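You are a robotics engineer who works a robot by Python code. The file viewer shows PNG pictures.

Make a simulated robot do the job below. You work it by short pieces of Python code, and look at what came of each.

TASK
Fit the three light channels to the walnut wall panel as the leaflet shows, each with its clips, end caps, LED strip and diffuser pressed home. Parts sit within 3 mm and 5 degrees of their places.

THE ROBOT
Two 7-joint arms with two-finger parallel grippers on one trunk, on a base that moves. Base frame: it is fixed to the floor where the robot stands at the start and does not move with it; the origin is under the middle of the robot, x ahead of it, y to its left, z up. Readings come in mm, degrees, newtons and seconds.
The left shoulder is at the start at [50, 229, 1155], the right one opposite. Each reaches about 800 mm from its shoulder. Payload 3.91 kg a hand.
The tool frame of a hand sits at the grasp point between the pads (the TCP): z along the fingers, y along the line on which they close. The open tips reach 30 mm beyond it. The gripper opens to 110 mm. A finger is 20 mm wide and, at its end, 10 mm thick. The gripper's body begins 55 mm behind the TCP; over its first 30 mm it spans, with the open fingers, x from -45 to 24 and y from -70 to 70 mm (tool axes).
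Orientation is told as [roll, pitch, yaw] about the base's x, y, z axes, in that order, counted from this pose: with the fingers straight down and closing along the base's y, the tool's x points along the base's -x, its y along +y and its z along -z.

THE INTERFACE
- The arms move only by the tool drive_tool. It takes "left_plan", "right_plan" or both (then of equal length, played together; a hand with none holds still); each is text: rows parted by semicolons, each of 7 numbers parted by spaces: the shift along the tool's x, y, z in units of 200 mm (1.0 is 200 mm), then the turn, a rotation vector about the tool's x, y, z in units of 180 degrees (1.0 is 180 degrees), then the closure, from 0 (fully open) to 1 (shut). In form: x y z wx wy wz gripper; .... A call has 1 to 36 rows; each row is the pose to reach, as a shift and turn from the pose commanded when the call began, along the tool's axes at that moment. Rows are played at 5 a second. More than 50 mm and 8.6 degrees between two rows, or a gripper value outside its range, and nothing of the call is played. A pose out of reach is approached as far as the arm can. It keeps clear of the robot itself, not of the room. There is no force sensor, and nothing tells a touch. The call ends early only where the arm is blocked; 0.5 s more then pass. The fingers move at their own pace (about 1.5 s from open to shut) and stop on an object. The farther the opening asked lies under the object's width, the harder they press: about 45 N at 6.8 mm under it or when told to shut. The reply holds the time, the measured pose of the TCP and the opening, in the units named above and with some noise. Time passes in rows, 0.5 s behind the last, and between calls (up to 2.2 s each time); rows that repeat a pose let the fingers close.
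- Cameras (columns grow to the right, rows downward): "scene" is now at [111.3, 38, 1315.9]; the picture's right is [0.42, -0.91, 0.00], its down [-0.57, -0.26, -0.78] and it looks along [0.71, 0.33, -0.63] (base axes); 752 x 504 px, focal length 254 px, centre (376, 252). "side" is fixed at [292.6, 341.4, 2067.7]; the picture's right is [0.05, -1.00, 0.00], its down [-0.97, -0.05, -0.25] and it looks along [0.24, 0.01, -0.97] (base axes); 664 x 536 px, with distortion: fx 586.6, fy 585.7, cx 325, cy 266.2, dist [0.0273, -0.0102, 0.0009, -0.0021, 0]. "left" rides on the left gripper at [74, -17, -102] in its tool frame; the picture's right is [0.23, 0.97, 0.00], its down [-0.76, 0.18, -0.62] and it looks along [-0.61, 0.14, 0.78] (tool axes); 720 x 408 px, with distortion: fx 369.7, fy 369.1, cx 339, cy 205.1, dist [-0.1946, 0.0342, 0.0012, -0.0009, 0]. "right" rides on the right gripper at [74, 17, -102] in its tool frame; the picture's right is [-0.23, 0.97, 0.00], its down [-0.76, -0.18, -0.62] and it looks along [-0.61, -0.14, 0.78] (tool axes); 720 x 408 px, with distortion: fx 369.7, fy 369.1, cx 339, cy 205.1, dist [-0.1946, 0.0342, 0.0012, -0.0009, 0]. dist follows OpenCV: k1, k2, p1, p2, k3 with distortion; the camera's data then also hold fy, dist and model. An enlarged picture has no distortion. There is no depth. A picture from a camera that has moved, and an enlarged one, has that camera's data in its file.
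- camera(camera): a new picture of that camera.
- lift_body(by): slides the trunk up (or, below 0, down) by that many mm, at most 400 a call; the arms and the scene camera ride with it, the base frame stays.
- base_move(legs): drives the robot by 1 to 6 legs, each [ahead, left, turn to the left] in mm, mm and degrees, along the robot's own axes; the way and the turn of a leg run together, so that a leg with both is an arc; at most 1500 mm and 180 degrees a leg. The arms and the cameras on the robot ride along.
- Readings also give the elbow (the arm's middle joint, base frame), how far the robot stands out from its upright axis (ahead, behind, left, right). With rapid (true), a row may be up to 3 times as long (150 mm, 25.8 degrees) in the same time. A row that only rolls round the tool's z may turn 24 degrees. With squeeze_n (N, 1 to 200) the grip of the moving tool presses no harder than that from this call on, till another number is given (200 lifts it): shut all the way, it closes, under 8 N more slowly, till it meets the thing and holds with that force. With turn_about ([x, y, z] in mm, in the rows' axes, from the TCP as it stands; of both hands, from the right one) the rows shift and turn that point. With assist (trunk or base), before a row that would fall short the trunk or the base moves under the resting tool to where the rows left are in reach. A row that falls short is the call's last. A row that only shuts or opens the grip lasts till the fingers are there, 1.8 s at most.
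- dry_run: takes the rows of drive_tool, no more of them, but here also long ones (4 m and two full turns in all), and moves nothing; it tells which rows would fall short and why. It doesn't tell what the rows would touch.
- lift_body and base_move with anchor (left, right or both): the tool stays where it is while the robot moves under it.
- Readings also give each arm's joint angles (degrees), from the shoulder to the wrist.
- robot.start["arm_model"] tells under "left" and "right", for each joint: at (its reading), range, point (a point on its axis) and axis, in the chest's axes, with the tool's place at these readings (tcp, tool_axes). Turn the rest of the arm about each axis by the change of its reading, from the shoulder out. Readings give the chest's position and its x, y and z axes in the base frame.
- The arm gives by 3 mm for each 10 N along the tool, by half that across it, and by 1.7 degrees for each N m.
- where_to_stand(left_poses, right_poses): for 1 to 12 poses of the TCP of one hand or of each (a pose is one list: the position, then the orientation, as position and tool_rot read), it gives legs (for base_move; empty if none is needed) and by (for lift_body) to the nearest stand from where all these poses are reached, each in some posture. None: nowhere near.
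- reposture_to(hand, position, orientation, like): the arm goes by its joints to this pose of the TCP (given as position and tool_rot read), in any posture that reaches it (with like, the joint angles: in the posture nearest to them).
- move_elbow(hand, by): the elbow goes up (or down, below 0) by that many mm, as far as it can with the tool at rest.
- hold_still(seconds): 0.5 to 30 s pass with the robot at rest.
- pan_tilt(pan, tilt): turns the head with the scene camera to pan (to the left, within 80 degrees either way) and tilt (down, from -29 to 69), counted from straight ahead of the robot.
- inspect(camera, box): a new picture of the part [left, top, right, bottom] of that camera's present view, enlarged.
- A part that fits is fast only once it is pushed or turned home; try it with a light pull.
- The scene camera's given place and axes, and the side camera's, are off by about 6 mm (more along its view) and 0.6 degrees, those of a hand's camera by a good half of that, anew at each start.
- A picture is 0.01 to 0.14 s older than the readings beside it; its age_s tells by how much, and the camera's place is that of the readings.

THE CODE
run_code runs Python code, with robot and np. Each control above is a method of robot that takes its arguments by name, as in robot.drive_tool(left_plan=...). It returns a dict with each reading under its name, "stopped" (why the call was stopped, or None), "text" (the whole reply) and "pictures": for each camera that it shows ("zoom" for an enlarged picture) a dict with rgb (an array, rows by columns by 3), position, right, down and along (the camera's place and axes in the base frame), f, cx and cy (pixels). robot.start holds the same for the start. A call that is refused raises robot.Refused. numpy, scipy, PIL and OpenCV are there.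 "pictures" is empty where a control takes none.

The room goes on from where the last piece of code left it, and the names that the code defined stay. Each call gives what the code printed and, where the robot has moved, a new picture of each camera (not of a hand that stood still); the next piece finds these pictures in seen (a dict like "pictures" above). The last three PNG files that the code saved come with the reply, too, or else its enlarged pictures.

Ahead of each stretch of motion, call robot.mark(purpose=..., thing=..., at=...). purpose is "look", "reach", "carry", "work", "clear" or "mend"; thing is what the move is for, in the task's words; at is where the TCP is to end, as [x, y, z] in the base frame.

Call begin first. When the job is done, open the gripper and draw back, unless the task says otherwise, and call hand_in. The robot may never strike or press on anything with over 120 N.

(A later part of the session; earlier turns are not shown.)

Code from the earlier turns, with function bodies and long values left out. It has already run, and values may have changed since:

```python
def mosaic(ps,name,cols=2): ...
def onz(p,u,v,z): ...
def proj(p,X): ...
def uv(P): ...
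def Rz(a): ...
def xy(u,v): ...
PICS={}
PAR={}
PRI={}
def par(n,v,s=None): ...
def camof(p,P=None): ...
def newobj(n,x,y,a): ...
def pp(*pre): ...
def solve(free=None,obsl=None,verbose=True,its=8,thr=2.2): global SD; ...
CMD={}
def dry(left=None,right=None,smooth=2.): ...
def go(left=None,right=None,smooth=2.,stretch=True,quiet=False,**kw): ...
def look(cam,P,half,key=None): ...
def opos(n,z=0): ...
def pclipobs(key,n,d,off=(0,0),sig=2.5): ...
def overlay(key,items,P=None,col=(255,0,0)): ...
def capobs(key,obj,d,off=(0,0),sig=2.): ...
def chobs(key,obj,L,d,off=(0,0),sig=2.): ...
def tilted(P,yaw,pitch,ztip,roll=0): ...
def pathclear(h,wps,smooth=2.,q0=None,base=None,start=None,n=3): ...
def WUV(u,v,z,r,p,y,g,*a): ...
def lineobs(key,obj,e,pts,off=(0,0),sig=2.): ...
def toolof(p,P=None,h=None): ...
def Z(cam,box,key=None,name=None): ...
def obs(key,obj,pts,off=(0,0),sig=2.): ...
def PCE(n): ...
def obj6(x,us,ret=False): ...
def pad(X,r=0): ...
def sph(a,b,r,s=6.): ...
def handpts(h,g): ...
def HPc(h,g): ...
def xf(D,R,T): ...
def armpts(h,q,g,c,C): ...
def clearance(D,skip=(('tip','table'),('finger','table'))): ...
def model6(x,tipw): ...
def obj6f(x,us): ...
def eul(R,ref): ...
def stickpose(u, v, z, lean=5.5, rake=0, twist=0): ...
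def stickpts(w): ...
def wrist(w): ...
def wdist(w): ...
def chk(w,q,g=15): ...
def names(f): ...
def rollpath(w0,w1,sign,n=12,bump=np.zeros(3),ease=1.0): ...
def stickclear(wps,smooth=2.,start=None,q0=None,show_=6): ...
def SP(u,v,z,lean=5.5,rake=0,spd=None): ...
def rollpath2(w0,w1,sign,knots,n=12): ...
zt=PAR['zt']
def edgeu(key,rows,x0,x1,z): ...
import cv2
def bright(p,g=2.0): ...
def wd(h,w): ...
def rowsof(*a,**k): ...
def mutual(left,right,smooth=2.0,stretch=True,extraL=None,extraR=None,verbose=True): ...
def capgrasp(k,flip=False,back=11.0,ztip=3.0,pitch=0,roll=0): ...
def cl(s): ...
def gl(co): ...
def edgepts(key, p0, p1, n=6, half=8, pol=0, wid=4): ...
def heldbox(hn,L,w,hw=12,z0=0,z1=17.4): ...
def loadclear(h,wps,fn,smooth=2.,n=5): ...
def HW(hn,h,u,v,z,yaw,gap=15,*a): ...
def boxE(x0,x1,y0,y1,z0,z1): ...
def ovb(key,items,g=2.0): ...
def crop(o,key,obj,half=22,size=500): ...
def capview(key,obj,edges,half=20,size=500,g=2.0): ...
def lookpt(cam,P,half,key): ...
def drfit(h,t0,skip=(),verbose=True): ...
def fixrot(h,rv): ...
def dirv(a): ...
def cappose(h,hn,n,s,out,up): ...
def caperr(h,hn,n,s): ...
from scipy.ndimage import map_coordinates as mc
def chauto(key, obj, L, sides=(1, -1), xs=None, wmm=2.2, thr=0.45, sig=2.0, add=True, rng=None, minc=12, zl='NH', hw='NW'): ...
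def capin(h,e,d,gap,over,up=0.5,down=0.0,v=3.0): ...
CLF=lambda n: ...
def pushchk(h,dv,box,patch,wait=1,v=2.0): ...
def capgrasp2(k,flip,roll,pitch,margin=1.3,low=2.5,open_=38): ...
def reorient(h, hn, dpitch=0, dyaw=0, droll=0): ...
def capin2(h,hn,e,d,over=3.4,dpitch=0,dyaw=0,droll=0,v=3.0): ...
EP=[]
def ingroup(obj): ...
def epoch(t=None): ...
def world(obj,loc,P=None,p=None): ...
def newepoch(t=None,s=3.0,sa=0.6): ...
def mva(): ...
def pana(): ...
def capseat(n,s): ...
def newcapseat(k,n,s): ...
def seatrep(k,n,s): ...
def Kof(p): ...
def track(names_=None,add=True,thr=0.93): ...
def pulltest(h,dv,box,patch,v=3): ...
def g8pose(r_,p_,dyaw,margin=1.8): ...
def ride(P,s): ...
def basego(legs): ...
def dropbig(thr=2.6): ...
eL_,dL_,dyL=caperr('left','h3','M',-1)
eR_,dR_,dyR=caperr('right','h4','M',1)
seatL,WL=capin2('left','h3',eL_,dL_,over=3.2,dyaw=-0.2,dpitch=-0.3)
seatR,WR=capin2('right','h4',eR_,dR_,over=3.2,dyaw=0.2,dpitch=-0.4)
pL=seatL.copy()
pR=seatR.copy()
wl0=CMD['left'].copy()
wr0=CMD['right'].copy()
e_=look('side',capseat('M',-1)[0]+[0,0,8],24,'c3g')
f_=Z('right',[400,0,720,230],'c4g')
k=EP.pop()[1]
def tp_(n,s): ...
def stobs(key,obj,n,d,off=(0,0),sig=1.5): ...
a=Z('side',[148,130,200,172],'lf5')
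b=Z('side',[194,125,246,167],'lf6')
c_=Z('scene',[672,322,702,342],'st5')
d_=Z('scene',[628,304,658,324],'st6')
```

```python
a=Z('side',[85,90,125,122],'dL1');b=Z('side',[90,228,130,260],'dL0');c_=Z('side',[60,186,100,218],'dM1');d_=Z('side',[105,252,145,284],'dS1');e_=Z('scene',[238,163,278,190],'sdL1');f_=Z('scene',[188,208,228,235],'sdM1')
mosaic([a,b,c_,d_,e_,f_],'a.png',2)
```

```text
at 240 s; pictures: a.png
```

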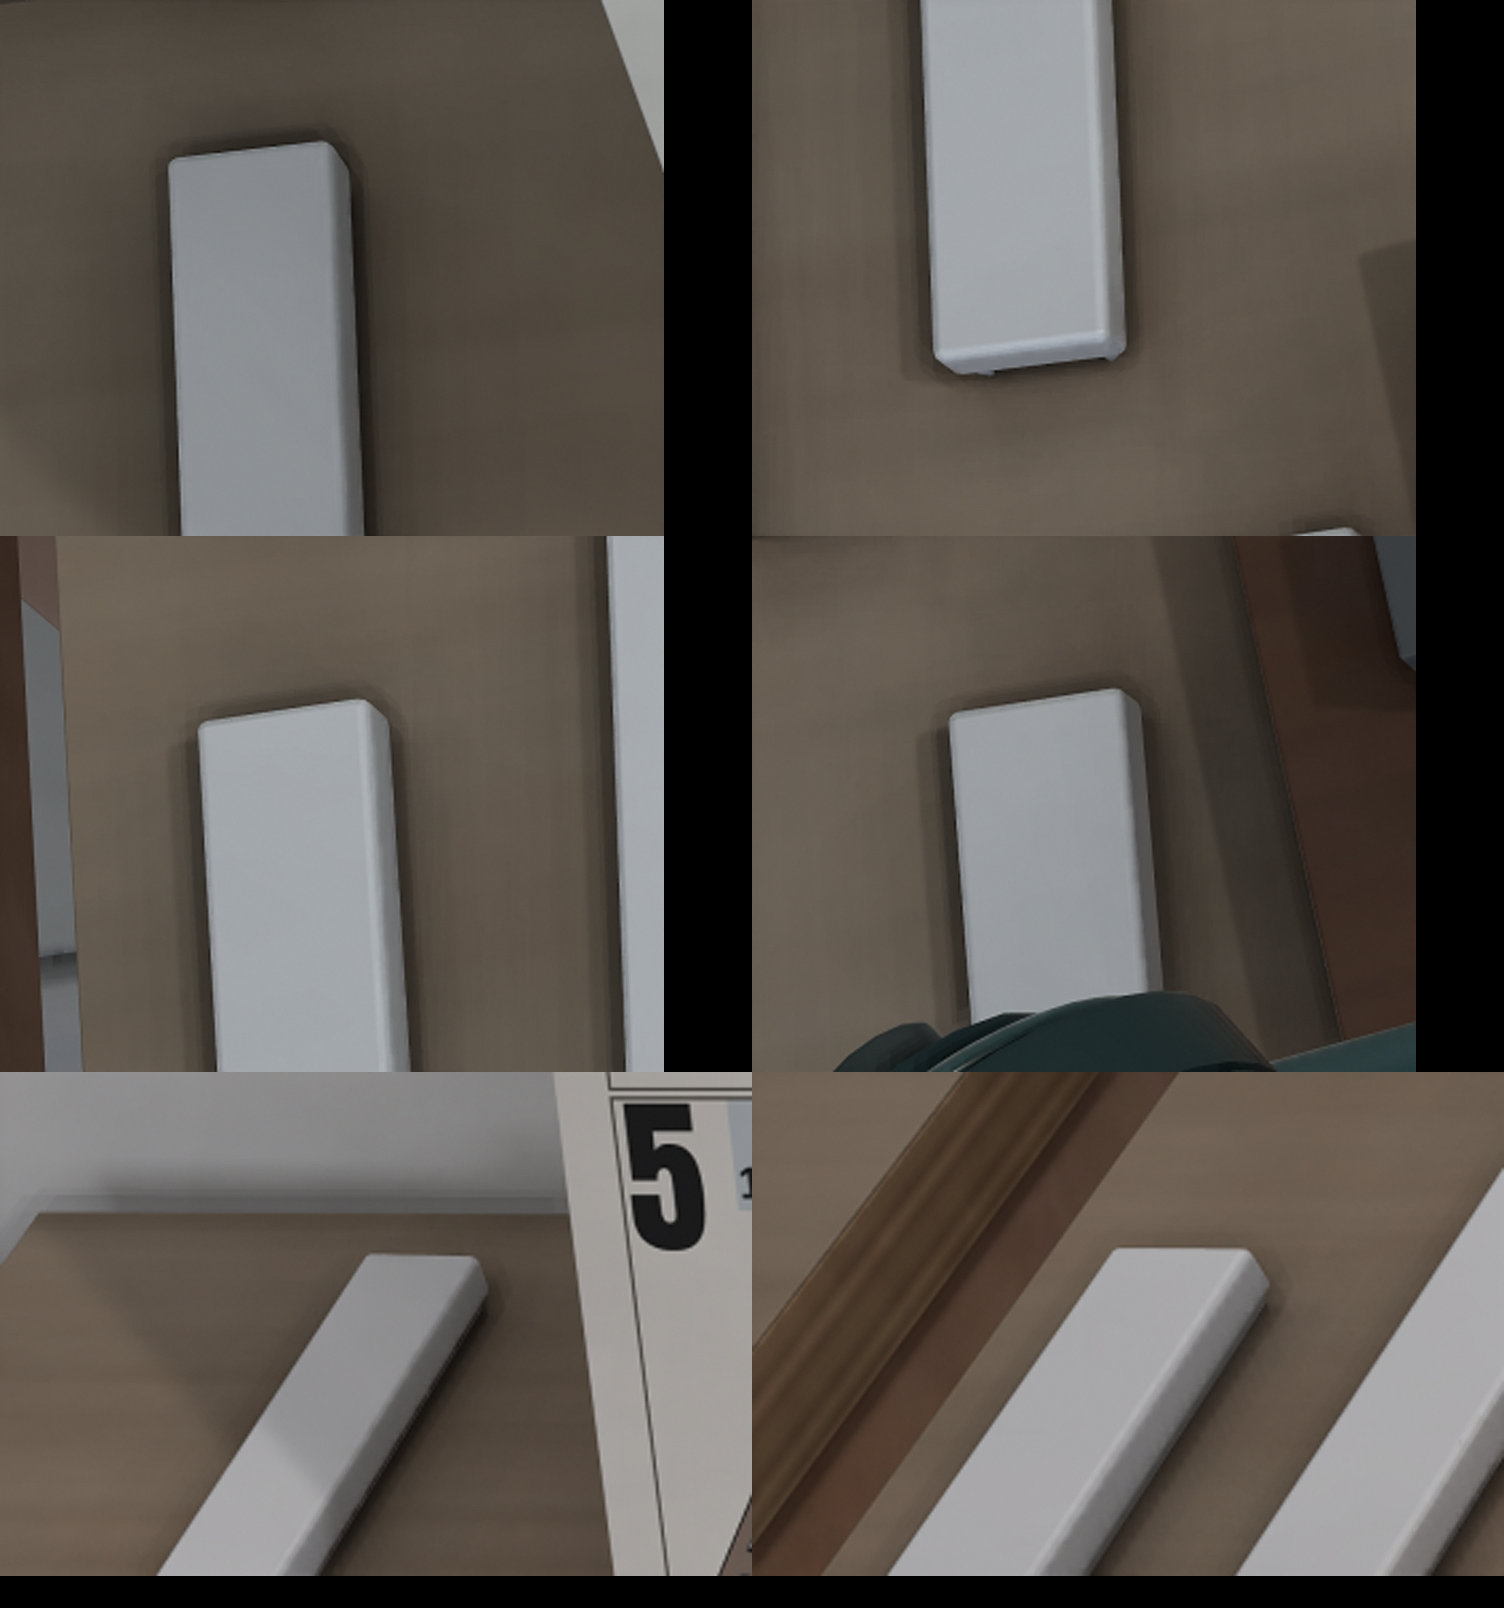

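```python
from scipy.spatial import ConvexHull
DR=1.5;par('DCW',10.4,0.5);par('DCH',10.8,1.5);par('DCB',5.3,1.5)
def dinit(n,far,near):
    A=np.mean([onz(camof(PICS[k]),x,y,zt+12) for k,x,y in far],0);B=np.mean([onz(camof(PICS[k]),x,y,zt+12) for k,x,y in near],0)
    newobj('d'+n,*((A+B)/2)[:2],np.degrees(np.arctan2(*(A-B)[1::-1])));par('DCL'+n,PAR['L'+n]-0.3-DR,0.7);print(n,uv((A+B)/2),np.linalg.norm(A-B),PAR['d'+n+'.a'])
dinit('L',[('dL1',168,157),('dL1',331,140)],[('dL0',934-752,356),('dL0',1106-752,333)])
dinit('M',[('dM1',197,722-536),('dM1',365,697-536)],[('sdM0',972-752,817-504),('sdM0',1137-752,817-504)])
dinit('S',[('dS1',948-752,713-536),('dS1',1122-752,687-536)],[('sdS0',201,835-504),('sdS0',390,835-504)])
def dverts(n): return [(sx+'DCL'+n,sy+'DCW',z) for sx in('','-') for sy in('','-') for z in('DCH','DCB')]
def DE(n):
    V=dverts(n);return [(V[i],V[j]) for i in range(8) for j in range(i+1,8) if sum(V[i][k]!=V[j][k] for k in range(3))==1]
def boxauto(key,obj,n,wmm=2.5,rng=None,sig=1.5,add=True,minc=14,thr=0.5,skip=(),verbose=True,tol=0.35):
    p=camof(PICS[key]);g=PICS[key]['rgb'].astype(float).min(2);Hh,Ww=g.shape;V=dverts(n);X=np.array([world(obj,v,None,PICS[key]) for v in V]);o=np.array(p['position']);ctr=X.mean(0)
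    ax=[X[0]-X[4],X[0]-X[2],X[0]-X[1]];ax=[a/np.linalg.norm(a) for a in ax];rep_=[];allp=[]
    for i in range(8):
      for j in range(i+1,8):
        df=[k for k in range(3) if V[i][k]!=V[j][k]]
        if len(df)!=1 or df[0]==2: continue
        mid=(X[i]+X[j])/2;ns=[ax[k]*np.sign((mid-ctr)@ax[k]) for k in range(3) if k!=df[0]];vis=[(o-mid)@m>0 for m in ns]
        if vis[0]==vis[1]: continue
        nm=('side' if df[0]==0 else 'end')+(V[i][1][0]=='-' and '-' or '+' if df[0]==0 else (V[i][0][0]=='-' and '-' or '+'))+V[i][2][-1]
        if nm in skip: continue
        Ln=np.linalg.norm(X[j]-X[i]);pts=[]
        for s in (np.arange(2,Ln-1,3.)/Ln if df[0]==0 else np.linspace(0.22,0.78,5)):
            Q=X[i]+(X[j]-X[i])*s;dep=(Q-o)@np.array(p['along'])
            if dep<30: continue
            t3=(X[j]-X[i])/Ln;n3=np.cross(t3,Q-o);n3/=np.linalg.norm(n3);n3*=np.sign(n3@(ns[0]+ns[1]))
            c0,c1,c2=proj(p,[Q+DR*n3,Q+DR*n3+t3,Q]);t=(c1-c0)/np.linalg.norm(c1-c0);nn=np.array([-t[1],t[0]]);rpx=(c2-c0)@nn;nn*=np.sign(rpx);rpx=abs(rpx);sc=rpx/DR
            if not(8<c0[0]<Ww-8 and 8<c0[1]<Hh-8) or (rng and not rng(*c0)): continue
            hw_=max(4,wmm*sc);ks=np.arange(-hw_-1.5,hw_+1.51,0.5)
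            prof=np.mean([mc(g,[c0[1]+ks*nn[1]+jj*t[1],c0[0]+ks*nn[0]+jj*t[0]],order=1,mode='nearest') for jj in np.linspace(-4,4,5)],0);dd=prof[6:]-prof[:-6]
            if dd.max()<minc: continue
            k=int(np.argmax(dd>thr*dd.max()))
            while k+1<len(dd) and dd[k+1]>dd[k]: k+=1
            pts.append((c0+nn*(ks[k+3]+rpx),ks[k+3]/sc,s))
        if len(pts)<2: continue
        Q=np.array([q_[0] for q_ in pts]);dv=np.array([q_[1] for q_ in pts]);ii=np.array([q_[2] for q_ in pts]);ok=np.abs(dv-np.median(dv))<0.8
        if ok.sum()>=4: ok=np.abs(dv-np.polyval(np.polyfit(ii[ok],dv[ok],1),ii))<tol
        if ok.sum()<2 or ok.sum()<0.5*len(ok): continue
        sel=np.unique(np.linspace(0,ok.sum()-1,min(3 if df[0]==0 else 2,ok.sum())).round().astype(int));rep_.append(f'{nm} {ok.sum()}/{len(ok)} {np.round(dv[ok][sel],1)}')
        if add: lineobs(key,obj,(V[i],V[j]),[tuple(x) for x in Q[ok][sel]],sig=sig)
    if verbose: print(key,obj,'; '.join(rep_))
DK=[('dL1','L'),('dL0','L'),('dM1','M'),('dS1','S'),('sdL1','L'),('sdM1','M'),('sdS0','S'),('sdM0','M'),('sdL0','L'),('sdS1','S'),('dMfar','M'),('dLa','L'),('dLb','L'),('dSa','S'),('dSa','M'),('dLb','S')]
for k,n in DK: boxauto(k,'d'+n,n,add=False,wmm=3)
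```

```text
L [436.61 678.01] 357.87441133668534 10.389002131676614
M [248.55 736.65] 277.1944046794269 12.16749565255271
S [126.58 651.56] 197.11083931864144 12.159635894425827
dL1 dL end+H 5/5 [0.5 0.5]; side+H 19/19 [-0.3 -0.3 -0.2]; side-B 19/19 [ 0.1  0.  -0.1]
dL0 dL side+H 16/16 [-0.2 -0.2 -0.1]; side-B 15/15 [-0.1 -0.  -0. ]; end-B 5/5 [-0.3 -0.3]
dM1 dM end+H 5/5 [0.8 0.8]; side+H 17/17 [-0.1 -0.1 -0.1]; side-B 17/17 [-0.2 -0.2 -0.1]
dS1 dS end+H 5/5 [1. 1.]; side+H 14/14 [-0.1 -0.2 -0.1]; side-B 14/14 [-0. -0.  0.]
sdL1 dL end+H 5/5 [1.2 1.3]; side+H 37/37 [1.  0.9 0.8]; side-B 19/33 [-1.2 -1.9 -1.6]
sdM1 dM end+H 5/5 [1.1 1.1]; side+H 26/26 [0.8 0.8 0.7]; side-B 22/23 [-2.  -1.9 -1.9]
sdS0 dS side+H 14/14 [-0.  -0.1 -0.1]; side-B 15/15 [-0.3 -0.3 -0.2]; end-B 5/5 [-0.5 -0. ]
sdM0 dM side+H 17/17 [ 0.1  0.1 -0. ]; side-B 19/19 [-1.3 -1.3 -1.2]; end-B 4/5 [-0.2 -0.1]
sdL0 dL side+H 18/18 [0.2 0.2 0.2]; side-B 21/21 [-1.1 -1.1 -1.1]; end-B 4/5 [-0.4 -0.2]
sdS1 dS end+H 5/5 [0.7 0.6]; side+H 16/16 [ 0.  0. -0.]; side-B 14/14 [-0.4 -0.5 -0.5]
dMfar dM end+H 5/5 [0.7 0.8]; side+H 17/17 [ 0.  -0.1 -0.1]; side-B 20/20 [-0.2 -0.1 -0.1]
dLa dL end+H 5/5 [0.8 0.8]; side+B 28/28 [-0.4 -0.3 -0.2]; side-H 28/28 [0.1 0.  0. ]
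dLb dL side+B 16/17 [-0.   0.1  0.1]; side-H 21/21 [-0.2 -0.2 -0.2]; end-H 5/5 [-0.1 -0.1]
dSa dS side+B 57/57 [-0.1  0.1  0.5]; side-H 44/44 [-0.2 -0.4 -0.4]; end-H 5/5 [0.4 0.5]
dSa dM side+H 27/27 [0.2 0.2 0.4]; side-B 27/27 [-0.4 -0.4 -0.4]; end-H 5/5 [-0.1 -0.1]
dLb dS end+B 5/5 [0.4 0.4]; side+B 11/11 [-0. -0.  0.]; side-H 9/9 [-0.1 -0.1 -0.2]
at 240 s; pictures: none, as the robot has not moved
```

```python
for k,n in DK: boxauto(k,'d'+n,n,wmm=3,verbose=False,skip=('side-B',) if k in('sdL1','sdM1','sdM0','sdL0') else ())
solve(thr=3);pp('DC')
for n in 'SML': pp('d'+n)
def tolocal(obj,X): return Rz(-PAR[obj+'.a'])@(X-opos(obj,0))
for k,px in(('sdL0',(312,335)),('sdL0',(320,331)),('sdL0',(420,337)),('sdL0',(425,333)),('sdS1',(988-752,95)),('sdS1',(1095-752,97))):
    print(k,px,tolocal('dL',onz(camof(PICS[k]),*px,zt)))
for k,px in(('sdM0',(1052-752,356)),('sdM0',(1170-752,357))): print(k,px,tolocal('dM',onz(camof(PICS[k]),*px,zt)))
for k,px in(('sdS0',(288,367)),('sdS0',(419,369))): print(k,px,tolocal('dS',onz(camof(PICS[k]),*px,zt)))
```

```text
rms 0.45 it 4
DCW=10.48(0.05); DCH=10.78(0.26); DCB=4.94(0.27); DCLL=178.00(0.15); DCLM=137.91(0.17); DCLS=97.95(0.16)
dS.x=488.49(0.28); dS.y=770.10(0.26); dS.a=12.21(0.08)
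dM.x=590.13(0.29); dM.y=878.70(0.26); dM.a=12.14(0.06)
dL.x=786.48(0.28); dL.y=860.62(0.25); dL.a=10.40(0.04)
sdL0 (312, 335) [-178.82    8.43   -0.31]
sdL0 (320, 331) [-177.98    7.6    -0.31]
sdL0 (420, 337) [-178.57   -8.13   -0.31]
sdL0 (425, 333) [-177.75   -8.52   -0.31]
sdS1 (236, 95) [-178.79    7.82   -0.31]
sdS1 (343, 97) [-178.55   -8.59   -0.31]
sdM0 (300, 356) [-138.39    8.36   -0.31]
sdM0 (418, 357) [-138.39   -8.46   -0.31]
sdS0 (288, 367) [-98.16   8.25  -0.31]
sdS0 (419, 369) [-98.27  -8.46  -0.31]
at 240 s; pictures: none, as the robot has not moved
```

```python
zt=PAR['zt']
CMD['right'][:3]+=[-1.5,0.3,-0.3];CMD['left'][:3]+=[-0.5,0.5,1.5];fixrot('left',[0,0,0.2])
cL=CMD['left'].copy();cL[:3]+=1.0*dL_;cR=CMD['right'].copy();cR[:3]+=1.0*dR_
def stripgrasp(n,below=2.6,pitch=0):
    P_=world('t'+n,(0,0,0));return tilted(P_,PAR['t'+n+'.a']-180,pitch,P_[2]-below)
gS=stripgrasp('S');gd=tilted(opos('dS',0),PAR['dS.a'],0,zt+3.5)
WR=[(*cR[:6],38),('wait',2),(*(cR[:3]-5*dR_+[0,0,48]),*cR[3:6],38,20),WUV(170,20,990,0,0,-115,34),(*(gS[:3]+[0,12,60]),0,0,-165,34),(*(gS[:3]+[0,0,20]),*gS[3:6],34,18)]
WL=[(*cL[:6],40),('wait',2),(*(cL[:3]-5*dL_+[0,0,45]),*cL[3:6],40,20),(*(gd[:3]+[0,-4,72]),0,0,5,42),(*(gd[:3]+[0,0,28]),*gd[3:6],42,18)]
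pathclear('right',WR);pathclear('left',WL);dry(left=WL,right=WR)
robot.mark(purpose='reach',thing='short LED strip',at=[float(x) for x in gS[:3]])
r=go(left=WL,right=WR,stretch=False)
```

```text
rows 23 ikerr 0.0 q [ 80.  62. -88.  41. -88.  82. -20.] [((117.4, 22), ('body', 'table')), ((151.3, 0), ('cam', 'table')), ((156.4, 22), ('flange', 'table'))]
rows 18 ikerr 0.0 q [ 69.  79. -79. 113.  82. -83.  35.] [((116.5, 17), ('body', 'table')), ((152.0, 17), ('cam', 'table')), ((155.5, 17), ('flange', 'table'))]
23 rows: every row is in reach
t245.8 left cmd [488.49 770.1  911.16   0.     0.    12.21] gap 41.9 | meas-cmd [-0.09 -1.3   3.44] [ 0.1   0.3  -0.31] cam-cmd [ 1.23 -0.55  1.81] [ 0.25  0.31 -0.03] q [103, 77, -118, 113, 87, -76, 36]
t245.8 right cmd [ 796.38 -179.4   912.01    0.      0.   -168.19] gap 34.8 | meas-cmd [ 1.22 -0.5  -0.11] [0.   0.3  0.49] cam-cmd [-0.17  0.34 -0.97] [-0.02  0.36  0.17] q [88, 61, -104, 40, -78, 79, -22]
at 246 s; pictures: scene, right, left, side
```

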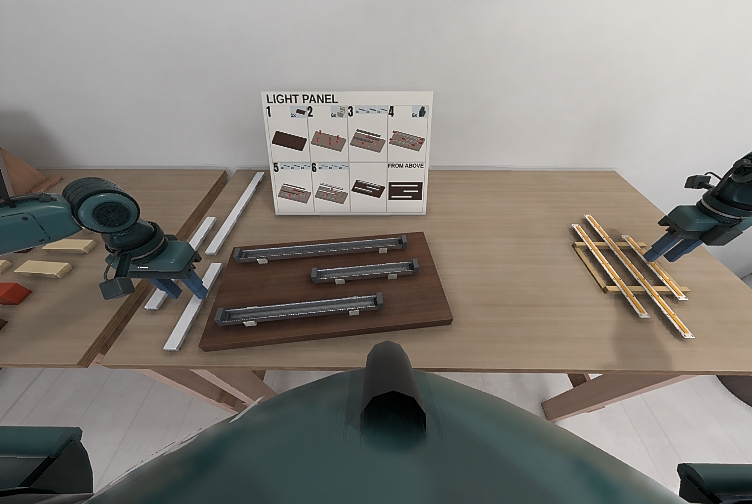

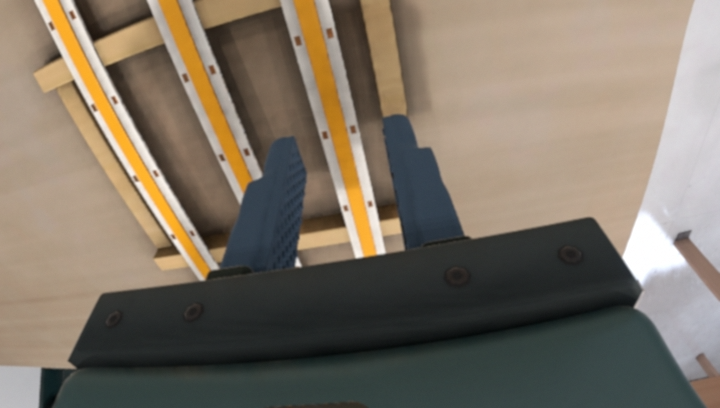

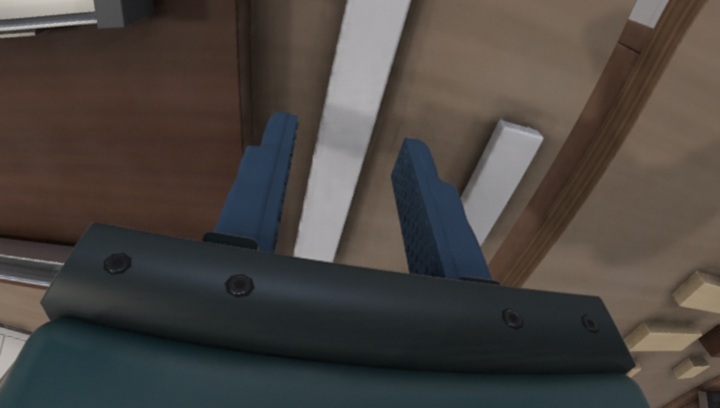

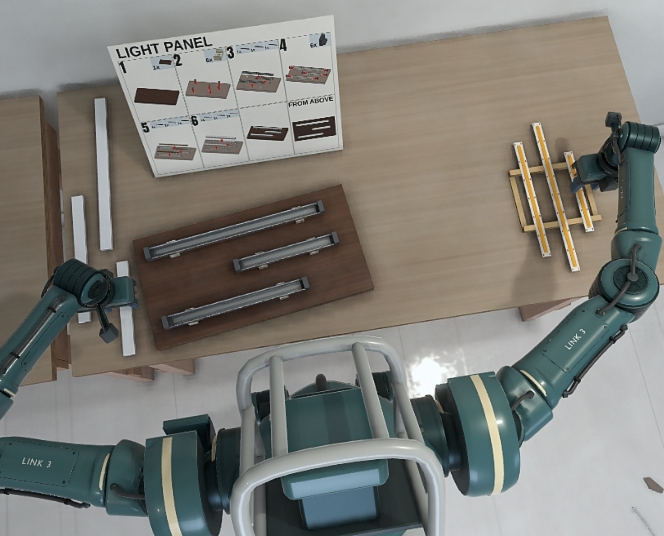

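```python
import inspect as _ins
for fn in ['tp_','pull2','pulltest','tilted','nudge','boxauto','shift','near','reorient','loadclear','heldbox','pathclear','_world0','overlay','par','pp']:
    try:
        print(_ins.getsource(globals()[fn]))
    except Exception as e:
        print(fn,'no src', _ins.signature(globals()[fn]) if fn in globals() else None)
r=robot.camera(camera='right');from PIL import Image
p=r['pictures']['right'];Image.fromarray(p['rgb']).resize((1440,816),Image.LANCZOS).save('a.png')
r=robot.camera(camera='scene');p=r['pictures']['scene'];Image.fromarray(p['rgb']).resize((1504,1008),Image.LANCZOS).save('b.png')
r=robot.camera(camera='side');p=r['pictures']['side'];Image.fromarray(p['rgb']).resize((1328,1072),Image.LANCZOS).save('c.png')
pp('t')
```

```text
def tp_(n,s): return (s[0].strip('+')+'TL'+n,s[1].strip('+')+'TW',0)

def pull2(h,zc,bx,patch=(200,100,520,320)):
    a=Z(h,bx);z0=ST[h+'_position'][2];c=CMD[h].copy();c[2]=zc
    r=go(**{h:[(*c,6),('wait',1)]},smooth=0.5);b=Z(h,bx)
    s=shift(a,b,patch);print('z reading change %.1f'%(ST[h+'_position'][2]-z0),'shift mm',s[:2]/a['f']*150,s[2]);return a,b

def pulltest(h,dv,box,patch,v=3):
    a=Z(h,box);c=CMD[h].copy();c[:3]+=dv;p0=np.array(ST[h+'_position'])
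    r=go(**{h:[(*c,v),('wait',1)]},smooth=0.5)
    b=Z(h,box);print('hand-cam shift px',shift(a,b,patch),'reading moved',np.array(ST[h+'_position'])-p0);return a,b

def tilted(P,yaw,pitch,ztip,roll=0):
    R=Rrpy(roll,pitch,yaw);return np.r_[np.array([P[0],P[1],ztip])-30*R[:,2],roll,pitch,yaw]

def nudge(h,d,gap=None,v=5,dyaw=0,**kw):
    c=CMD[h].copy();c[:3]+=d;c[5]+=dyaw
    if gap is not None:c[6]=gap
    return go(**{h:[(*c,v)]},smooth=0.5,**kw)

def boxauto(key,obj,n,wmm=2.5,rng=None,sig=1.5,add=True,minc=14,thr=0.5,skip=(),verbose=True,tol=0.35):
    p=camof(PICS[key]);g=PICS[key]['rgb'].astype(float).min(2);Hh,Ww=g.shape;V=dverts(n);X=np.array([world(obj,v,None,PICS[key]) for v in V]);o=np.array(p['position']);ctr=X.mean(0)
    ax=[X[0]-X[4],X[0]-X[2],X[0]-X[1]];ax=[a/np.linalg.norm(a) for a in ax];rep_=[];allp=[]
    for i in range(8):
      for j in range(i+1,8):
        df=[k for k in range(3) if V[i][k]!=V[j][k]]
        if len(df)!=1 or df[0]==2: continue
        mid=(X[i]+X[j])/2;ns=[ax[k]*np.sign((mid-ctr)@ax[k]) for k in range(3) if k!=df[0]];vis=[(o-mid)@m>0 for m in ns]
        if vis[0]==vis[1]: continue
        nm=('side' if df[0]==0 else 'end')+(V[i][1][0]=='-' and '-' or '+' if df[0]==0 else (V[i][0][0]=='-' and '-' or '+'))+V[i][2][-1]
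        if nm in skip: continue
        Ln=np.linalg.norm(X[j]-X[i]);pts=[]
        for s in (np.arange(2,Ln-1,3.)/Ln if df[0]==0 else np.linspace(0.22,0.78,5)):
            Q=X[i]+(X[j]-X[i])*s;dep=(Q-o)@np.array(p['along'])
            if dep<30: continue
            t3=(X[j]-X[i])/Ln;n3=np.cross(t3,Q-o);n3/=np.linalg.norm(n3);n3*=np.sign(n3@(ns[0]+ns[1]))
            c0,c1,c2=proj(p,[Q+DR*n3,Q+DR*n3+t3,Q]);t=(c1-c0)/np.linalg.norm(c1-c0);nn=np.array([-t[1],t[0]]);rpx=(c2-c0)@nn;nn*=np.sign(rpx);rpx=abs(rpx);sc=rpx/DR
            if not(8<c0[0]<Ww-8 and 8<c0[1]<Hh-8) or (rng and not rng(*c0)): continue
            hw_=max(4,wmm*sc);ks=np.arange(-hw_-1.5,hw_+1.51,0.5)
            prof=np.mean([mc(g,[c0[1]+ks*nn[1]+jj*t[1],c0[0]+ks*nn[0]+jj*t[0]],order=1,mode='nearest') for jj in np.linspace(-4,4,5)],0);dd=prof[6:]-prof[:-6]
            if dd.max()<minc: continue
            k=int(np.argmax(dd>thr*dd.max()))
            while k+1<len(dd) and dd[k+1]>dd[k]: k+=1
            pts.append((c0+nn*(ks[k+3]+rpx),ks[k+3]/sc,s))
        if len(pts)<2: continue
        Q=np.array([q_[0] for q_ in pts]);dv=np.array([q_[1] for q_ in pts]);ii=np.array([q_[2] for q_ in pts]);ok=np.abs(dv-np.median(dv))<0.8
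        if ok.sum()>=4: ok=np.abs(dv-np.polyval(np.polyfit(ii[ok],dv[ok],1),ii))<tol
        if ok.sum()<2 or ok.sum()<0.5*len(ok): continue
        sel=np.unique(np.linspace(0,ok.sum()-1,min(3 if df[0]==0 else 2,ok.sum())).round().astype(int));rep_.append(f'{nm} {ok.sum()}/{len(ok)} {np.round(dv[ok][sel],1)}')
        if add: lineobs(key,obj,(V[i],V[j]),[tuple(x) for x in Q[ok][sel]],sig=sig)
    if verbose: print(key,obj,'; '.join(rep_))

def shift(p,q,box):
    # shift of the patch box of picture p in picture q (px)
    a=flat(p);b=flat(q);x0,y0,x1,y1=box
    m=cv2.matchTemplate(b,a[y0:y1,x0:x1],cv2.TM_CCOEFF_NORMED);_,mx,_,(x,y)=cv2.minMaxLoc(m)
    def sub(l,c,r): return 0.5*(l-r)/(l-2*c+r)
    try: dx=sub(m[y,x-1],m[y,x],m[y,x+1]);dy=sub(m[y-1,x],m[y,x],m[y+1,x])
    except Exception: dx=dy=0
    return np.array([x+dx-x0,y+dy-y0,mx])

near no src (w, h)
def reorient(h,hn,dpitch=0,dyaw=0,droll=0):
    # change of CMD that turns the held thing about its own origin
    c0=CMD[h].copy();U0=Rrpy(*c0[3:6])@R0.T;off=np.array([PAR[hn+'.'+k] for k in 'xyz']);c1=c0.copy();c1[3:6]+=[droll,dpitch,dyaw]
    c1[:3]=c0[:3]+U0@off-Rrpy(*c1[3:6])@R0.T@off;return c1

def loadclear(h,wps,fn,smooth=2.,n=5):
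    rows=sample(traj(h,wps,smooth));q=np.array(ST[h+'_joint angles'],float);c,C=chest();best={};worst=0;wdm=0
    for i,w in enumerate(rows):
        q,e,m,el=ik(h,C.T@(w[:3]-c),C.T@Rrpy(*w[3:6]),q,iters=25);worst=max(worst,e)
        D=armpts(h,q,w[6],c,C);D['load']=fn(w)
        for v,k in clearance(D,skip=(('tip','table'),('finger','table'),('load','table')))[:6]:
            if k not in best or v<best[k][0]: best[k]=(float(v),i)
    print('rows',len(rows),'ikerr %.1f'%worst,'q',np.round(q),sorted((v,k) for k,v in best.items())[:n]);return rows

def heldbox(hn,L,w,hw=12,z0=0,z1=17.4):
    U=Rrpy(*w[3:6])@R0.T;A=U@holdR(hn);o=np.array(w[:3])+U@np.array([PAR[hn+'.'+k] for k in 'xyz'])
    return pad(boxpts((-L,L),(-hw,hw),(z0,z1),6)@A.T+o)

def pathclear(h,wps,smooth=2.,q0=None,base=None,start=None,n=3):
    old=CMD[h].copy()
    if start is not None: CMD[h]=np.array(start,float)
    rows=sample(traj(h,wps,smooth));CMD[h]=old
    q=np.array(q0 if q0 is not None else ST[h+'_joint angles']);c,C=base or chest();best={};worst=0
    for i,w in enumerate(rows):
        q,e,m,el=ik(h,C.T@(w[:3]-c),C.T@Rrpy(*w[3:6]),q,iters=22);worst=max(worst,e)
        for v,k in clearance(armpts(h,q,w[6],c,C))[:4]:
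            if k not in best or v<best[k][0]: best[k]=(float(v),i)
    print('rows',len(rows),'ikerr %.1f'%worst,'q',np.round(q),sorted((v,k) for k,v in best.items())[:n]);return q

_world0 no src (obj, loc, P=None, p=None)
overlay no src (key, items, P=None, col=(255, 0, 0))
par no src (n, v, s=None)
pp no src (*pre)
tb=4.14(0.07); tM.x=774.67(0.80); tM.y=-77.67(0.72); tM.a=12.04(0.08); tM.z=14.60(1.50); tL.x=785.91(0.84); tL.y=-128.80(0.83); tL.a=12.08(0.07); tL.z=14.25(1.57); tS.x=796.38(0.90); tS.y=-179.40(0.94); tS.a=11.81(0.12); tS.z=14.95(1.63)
at 246 s; pictures: a.png, b.png, c.png
```

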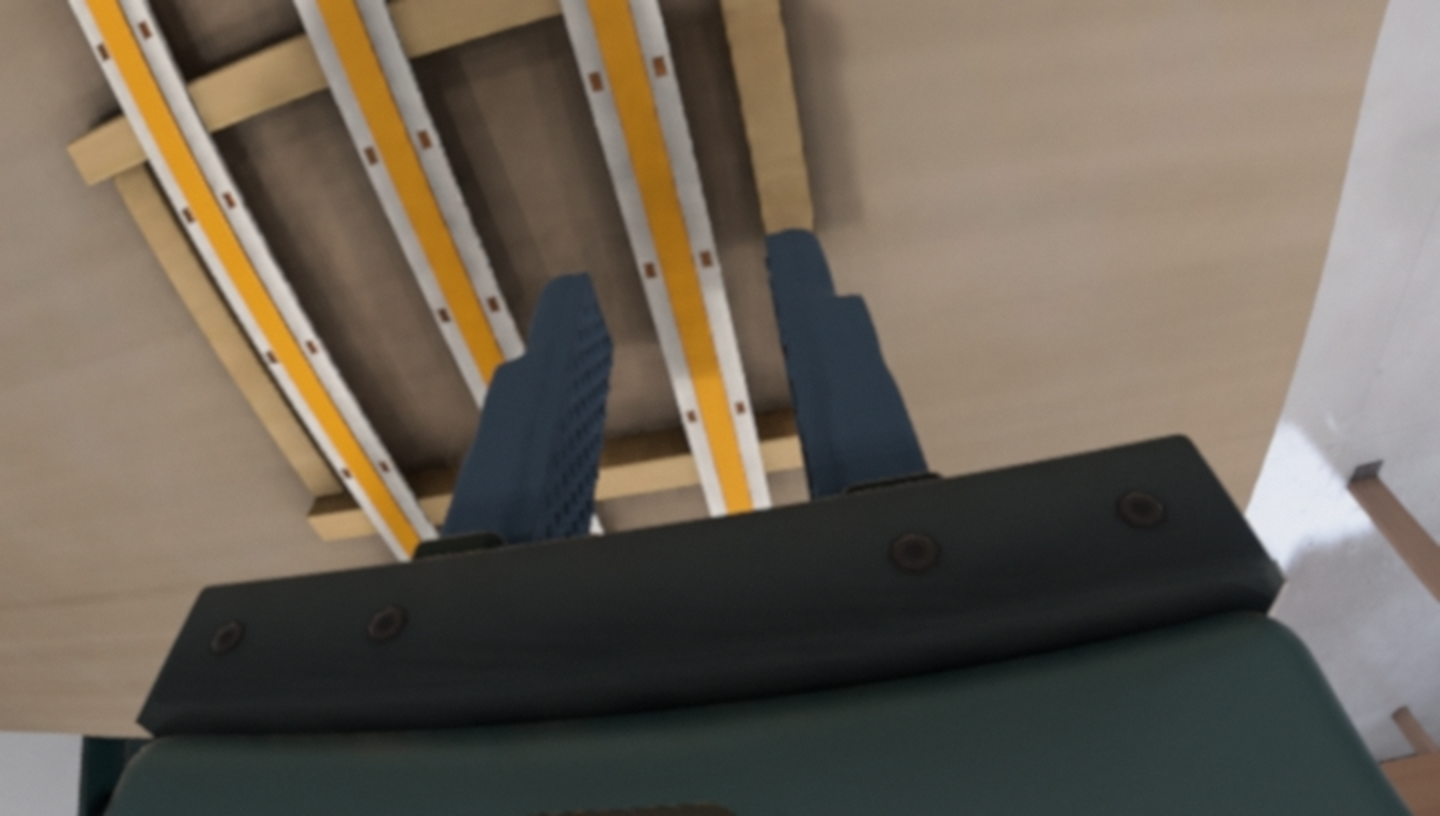

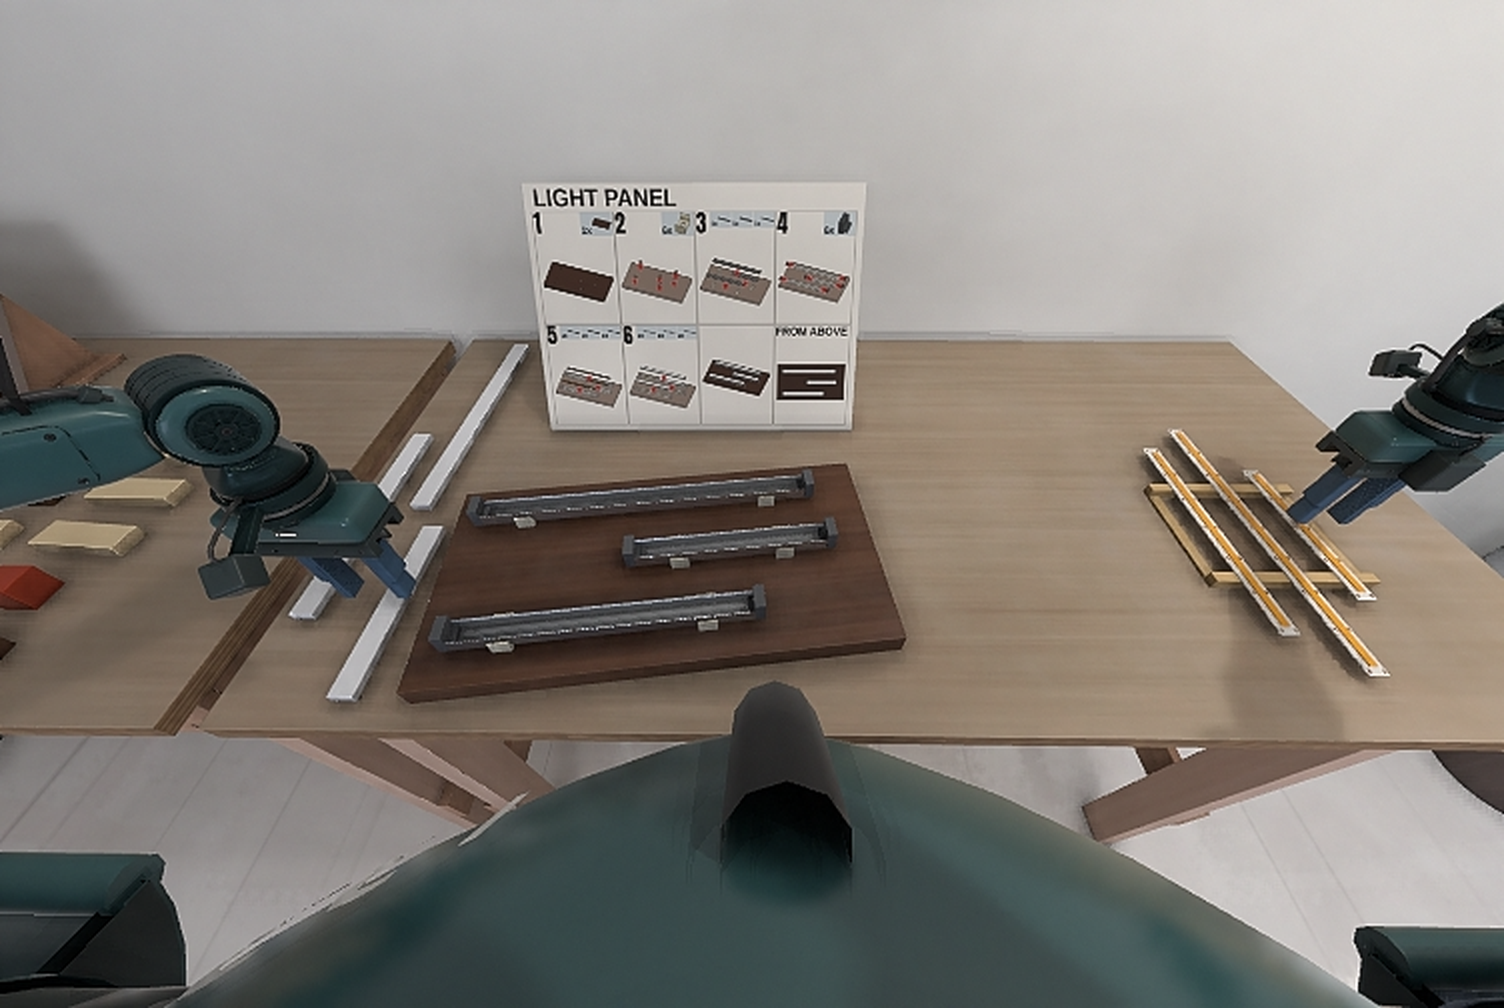

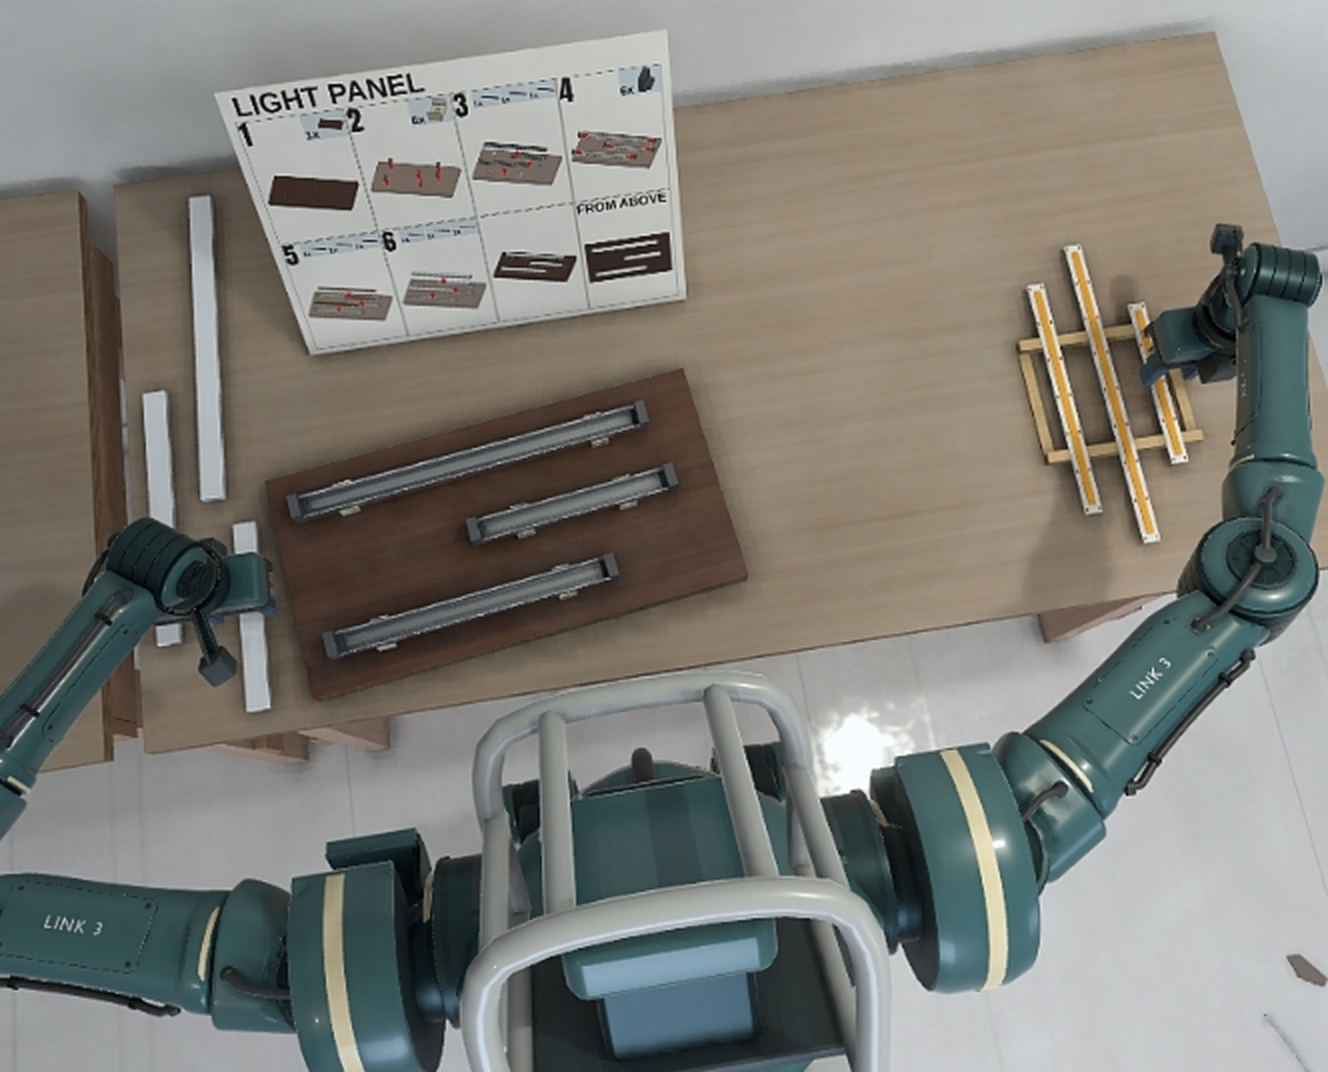

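```python
a=Z('right',[260,0,420,270],'sS1');b=Z('right',[20,0,290,290],'sS2')
print(a['rgb'].shape,b['rgb'].shape)
def SE(n): 
    return [(tp_(n,'++'),tp_(n,'-+')),(tp_(n,'+-'),tp_(n,'--')),(tp_(n,'++'),tp_(n,'+-')),(tp_(n,'-+'),tp_(n,'--'))]
it=[('t'+n,SE(n)) for n in 'SML']
mosaic([overlay('sS1',it),overlay('sS2',it)],'a.png',2)
print([k for k in PAR if k.startswith('T')],[ (k,PAR[k]) for k in PAR if k.startswith('T')])
```

```text
(411, 720, 3) (411, 720, 3)
['TW', 'TT', 'TLM', 'TLL', 'TLS'] [('TW', np.float64(9.059135935053156)), ('TT', 1.3), ('TLM', np.float64(132.914850706146)), ('TLL', np.float64(173.07743542184681)), ('TLS', np.float64(92.93734061043409))]
at 246 s; pictures: a.png
```

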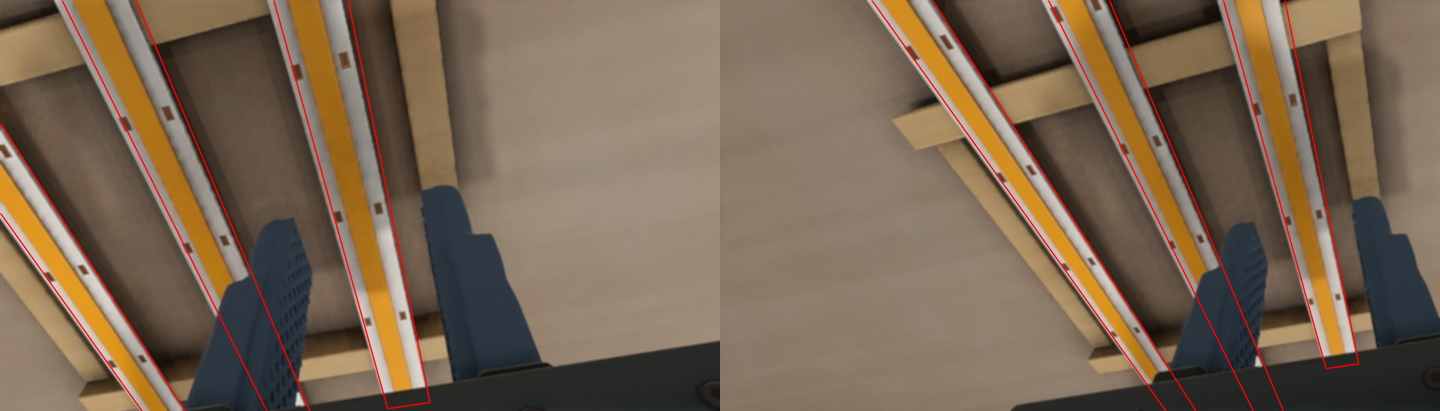

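```python
a=Z('right',[260,0,380,68],'sS3');b=Z('right',[290,100,410,168],'sS4');c=Z('right',[310,190,430,258],'sS5');d=Z('right',[30,0,150,68],'sS6');e=Z('right',[160,50,280,118],'sS7');f=Z('right',[120,180,260,290],'sS8')
mosaic([PICS[k]['rgb'] for k in ['sS3','sS4','sS5','sS6','sS7','sS8']],'a.png',2)
```

```text
Traceback (most recent call last):
  File "code198", line 2, in <module>
    mosaic([PICS[k]['rgb'] for k in ['sS3','sS4','sS5','sS6','sS7','sS8']],'a.png',2)
    ~~~~~~^^^^^^^^^^^^^^^^^^^^^^^^^^^^^^^^^^^^^^^^^^^^^^^^^^^^^^^^^^^^^^^^^^^^^^^^^^^
  File "code2", line 7, in mosaic
    h=max(p['rgb'].shape[0] for p in ps); w=max(p['rgb'].shape[1] for p in ps)
  File "code2", line 7, in <genexpr>
    h=max(p['rgb'].shape[0] for p in ps); w=max(p['rgb'].shape[1] for p in ps)
          ~^^^^^^^
IndexError: only integers, slices (`:`), ellipsis (`...`), numpy.newaxis (`None`) and integer or boolean arrays are valid indices
at 246 s; pictures: 1026_zoom.png, 1027_zoom.png, 1028_zoom.png
```

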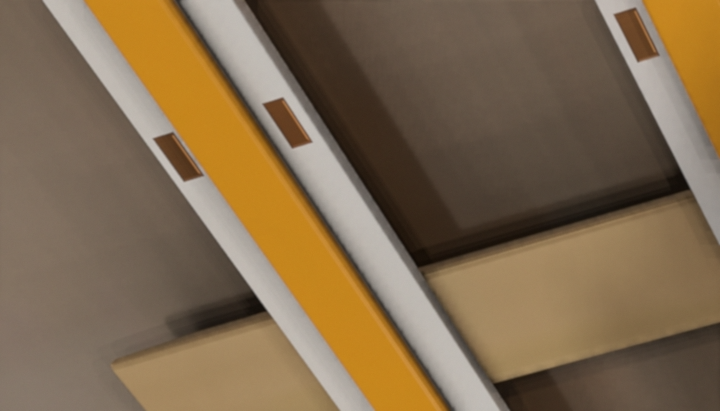

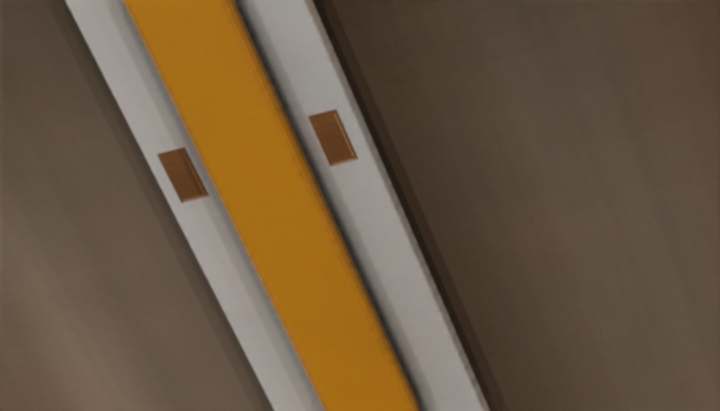

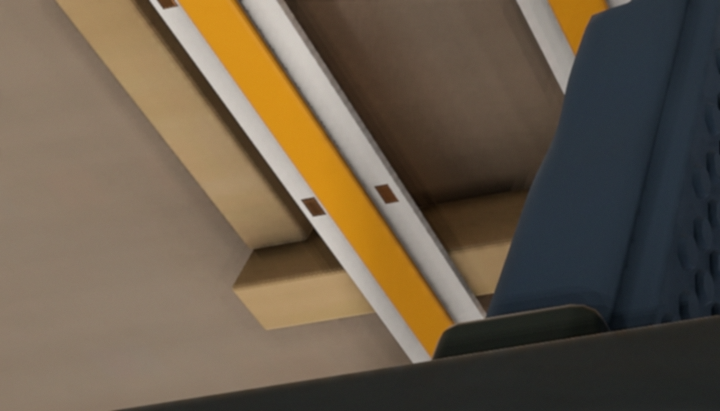

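```python
def findpads(key,obj,n,show=True,amin=12):
    p=camof(PICS[key]);im=PICS[key]['rgb'].astype(float);R_,G_,B_=im[...,0],im[...,1],im[...,2]
    # copper: reddish, G/R well under that of yellow / wood
    m=((G_/(R_+1)<0.70)&(B_/(R_+1)>0.2)&(R_>45)&(R_-B_>28)).astype(np.uint8)
    nl,lab,st,cen=cv2.connectedComponentsWithStats(m);out=[]
    O=world(obj,(0,0,0),None,PICS[key]);ex=world(obj,(1,0,0),None,PICS[key])-O;ey=world(obj,(0,1,0),None,PICS[key])-O;ez=np.cross(ex,ey)
    for i in range(1,nl):
        if st[i,4]<amin: continue
        x0,y0,w_,h_=st[i,:4]
        if x0<=0 or y0<=0 or x0+w_>=m.shape[1] or y0+h_>=m.shape[0]: continue
        ys,xs=np.nonzero(lab==i);hull=cv2.convexHull(np.c_[xs,ys].astype(np.float32));M=cv2.moments(hull)
        if M['m00']<=0: continue
        c=np.array([M['m10'],M['m01']])/M['m00']
        d=np.array(p['along'])+np.array(p['right'])*(c[0]-p['cx'])/p['f']+np.array(p['down'])*(c[1]-p['cy'])/p['f'];o=np.array(p['position'])
        s=((O-o)@ez)/(d@ez);X=o+s*d;lx,ly=(X-O)@ex,(X-O)@ey;area=M['m00']*(s/p['f'])**2/abs(d@ez)
        if abs(ly)<11 and abs(lx)<PAR['TL'+n]+3 and 3<area<16: out.append((c,lx,ly,area))
    if show:
        for c,lx,ly,ar in out: print(key,obj,np.round(c,1),'loc %.1f %.1f area %.1f'%(lx,ly,ar))
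    return out
for k in ['sS1','sS2','sS3','sS4','sS5','sS6','sS7','sS8']:
    for n in 'SML': findpads(k,'t'+n,n)
mosaic([PICS[k] for k in ['sS3','sS4','sS5']],'a.png',2)
```

```text
sS1 tS [344.2  60. ] loc 44.2 -4.9 area 4.3
sS1 tS [296.8  71.8] loc 44.1 8.3 area 3.9
sS1 tS [337.7 216.4] loc -0.1 7.9 area 3.2
sS1 tL [167.7 113.1] loc 41.3 -4.6 area 4.0
sS1 tL [125.4 123.4] loc 41.3 8.5 area 3.1
sS2 tS [572.5  99.7] loc 44.2 -4.8 area 3.3
sS2 tM [226.2  41.8] loc 85.2 -4.9 area 3.4
sS2 tM [247.5 120.1] loc 63.3 5.6 area 7.7
sS2 tM [295.7 188.1] loc 37.1 5.5 area 12.1
sS2 tM [355.6 272.6] loc -4.5 5.1 area 4.8
sS2 tM [403.  339.5] loc -48.1 4.8 area 5.1
sS2 tL [336.5  13.9] loc 83.6 8.7 area 3.1
sS3 tS [416.3 212.7] loc 44.1 -5.0 area 8.2
sS3 tS [247.3 255. ] loc 44.0 8.2 area 8.1
sS4 tS [375.8 183. ] loc -0.2 -5.3 area 7.9
sS4 tS [211.4 216.9] loc -0.2 7.9 area 7.9
sS5 tS [357.8  85.9] loc -44.6 -5.6 area 6.8
sS5 tS [212.6 110.3] loc -44.5 7.5 area 7.0
sS6 tM [286.9 122.7] loc 85.1 -4.9 area 7.7
sS6 tM [177.7 156.3] loc 85.1 8.3 area 7.4
sS6 tL [636.1  34.3] loc 83.5 8.7 area 7.7
sS7 tL [332.4 137.2] loc 41.2 -4.7 area 8.3
sS7 tL [182.7 174.4] loc 41.2 8.5 area 8.2
sS8 tM [386.1 193.5] loc -43.7 -5.4 area 6.0
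sS8 tM [313.  206.3] loc -43.7 7.8 area 5.0
at 246 s; pictures: a.png
```

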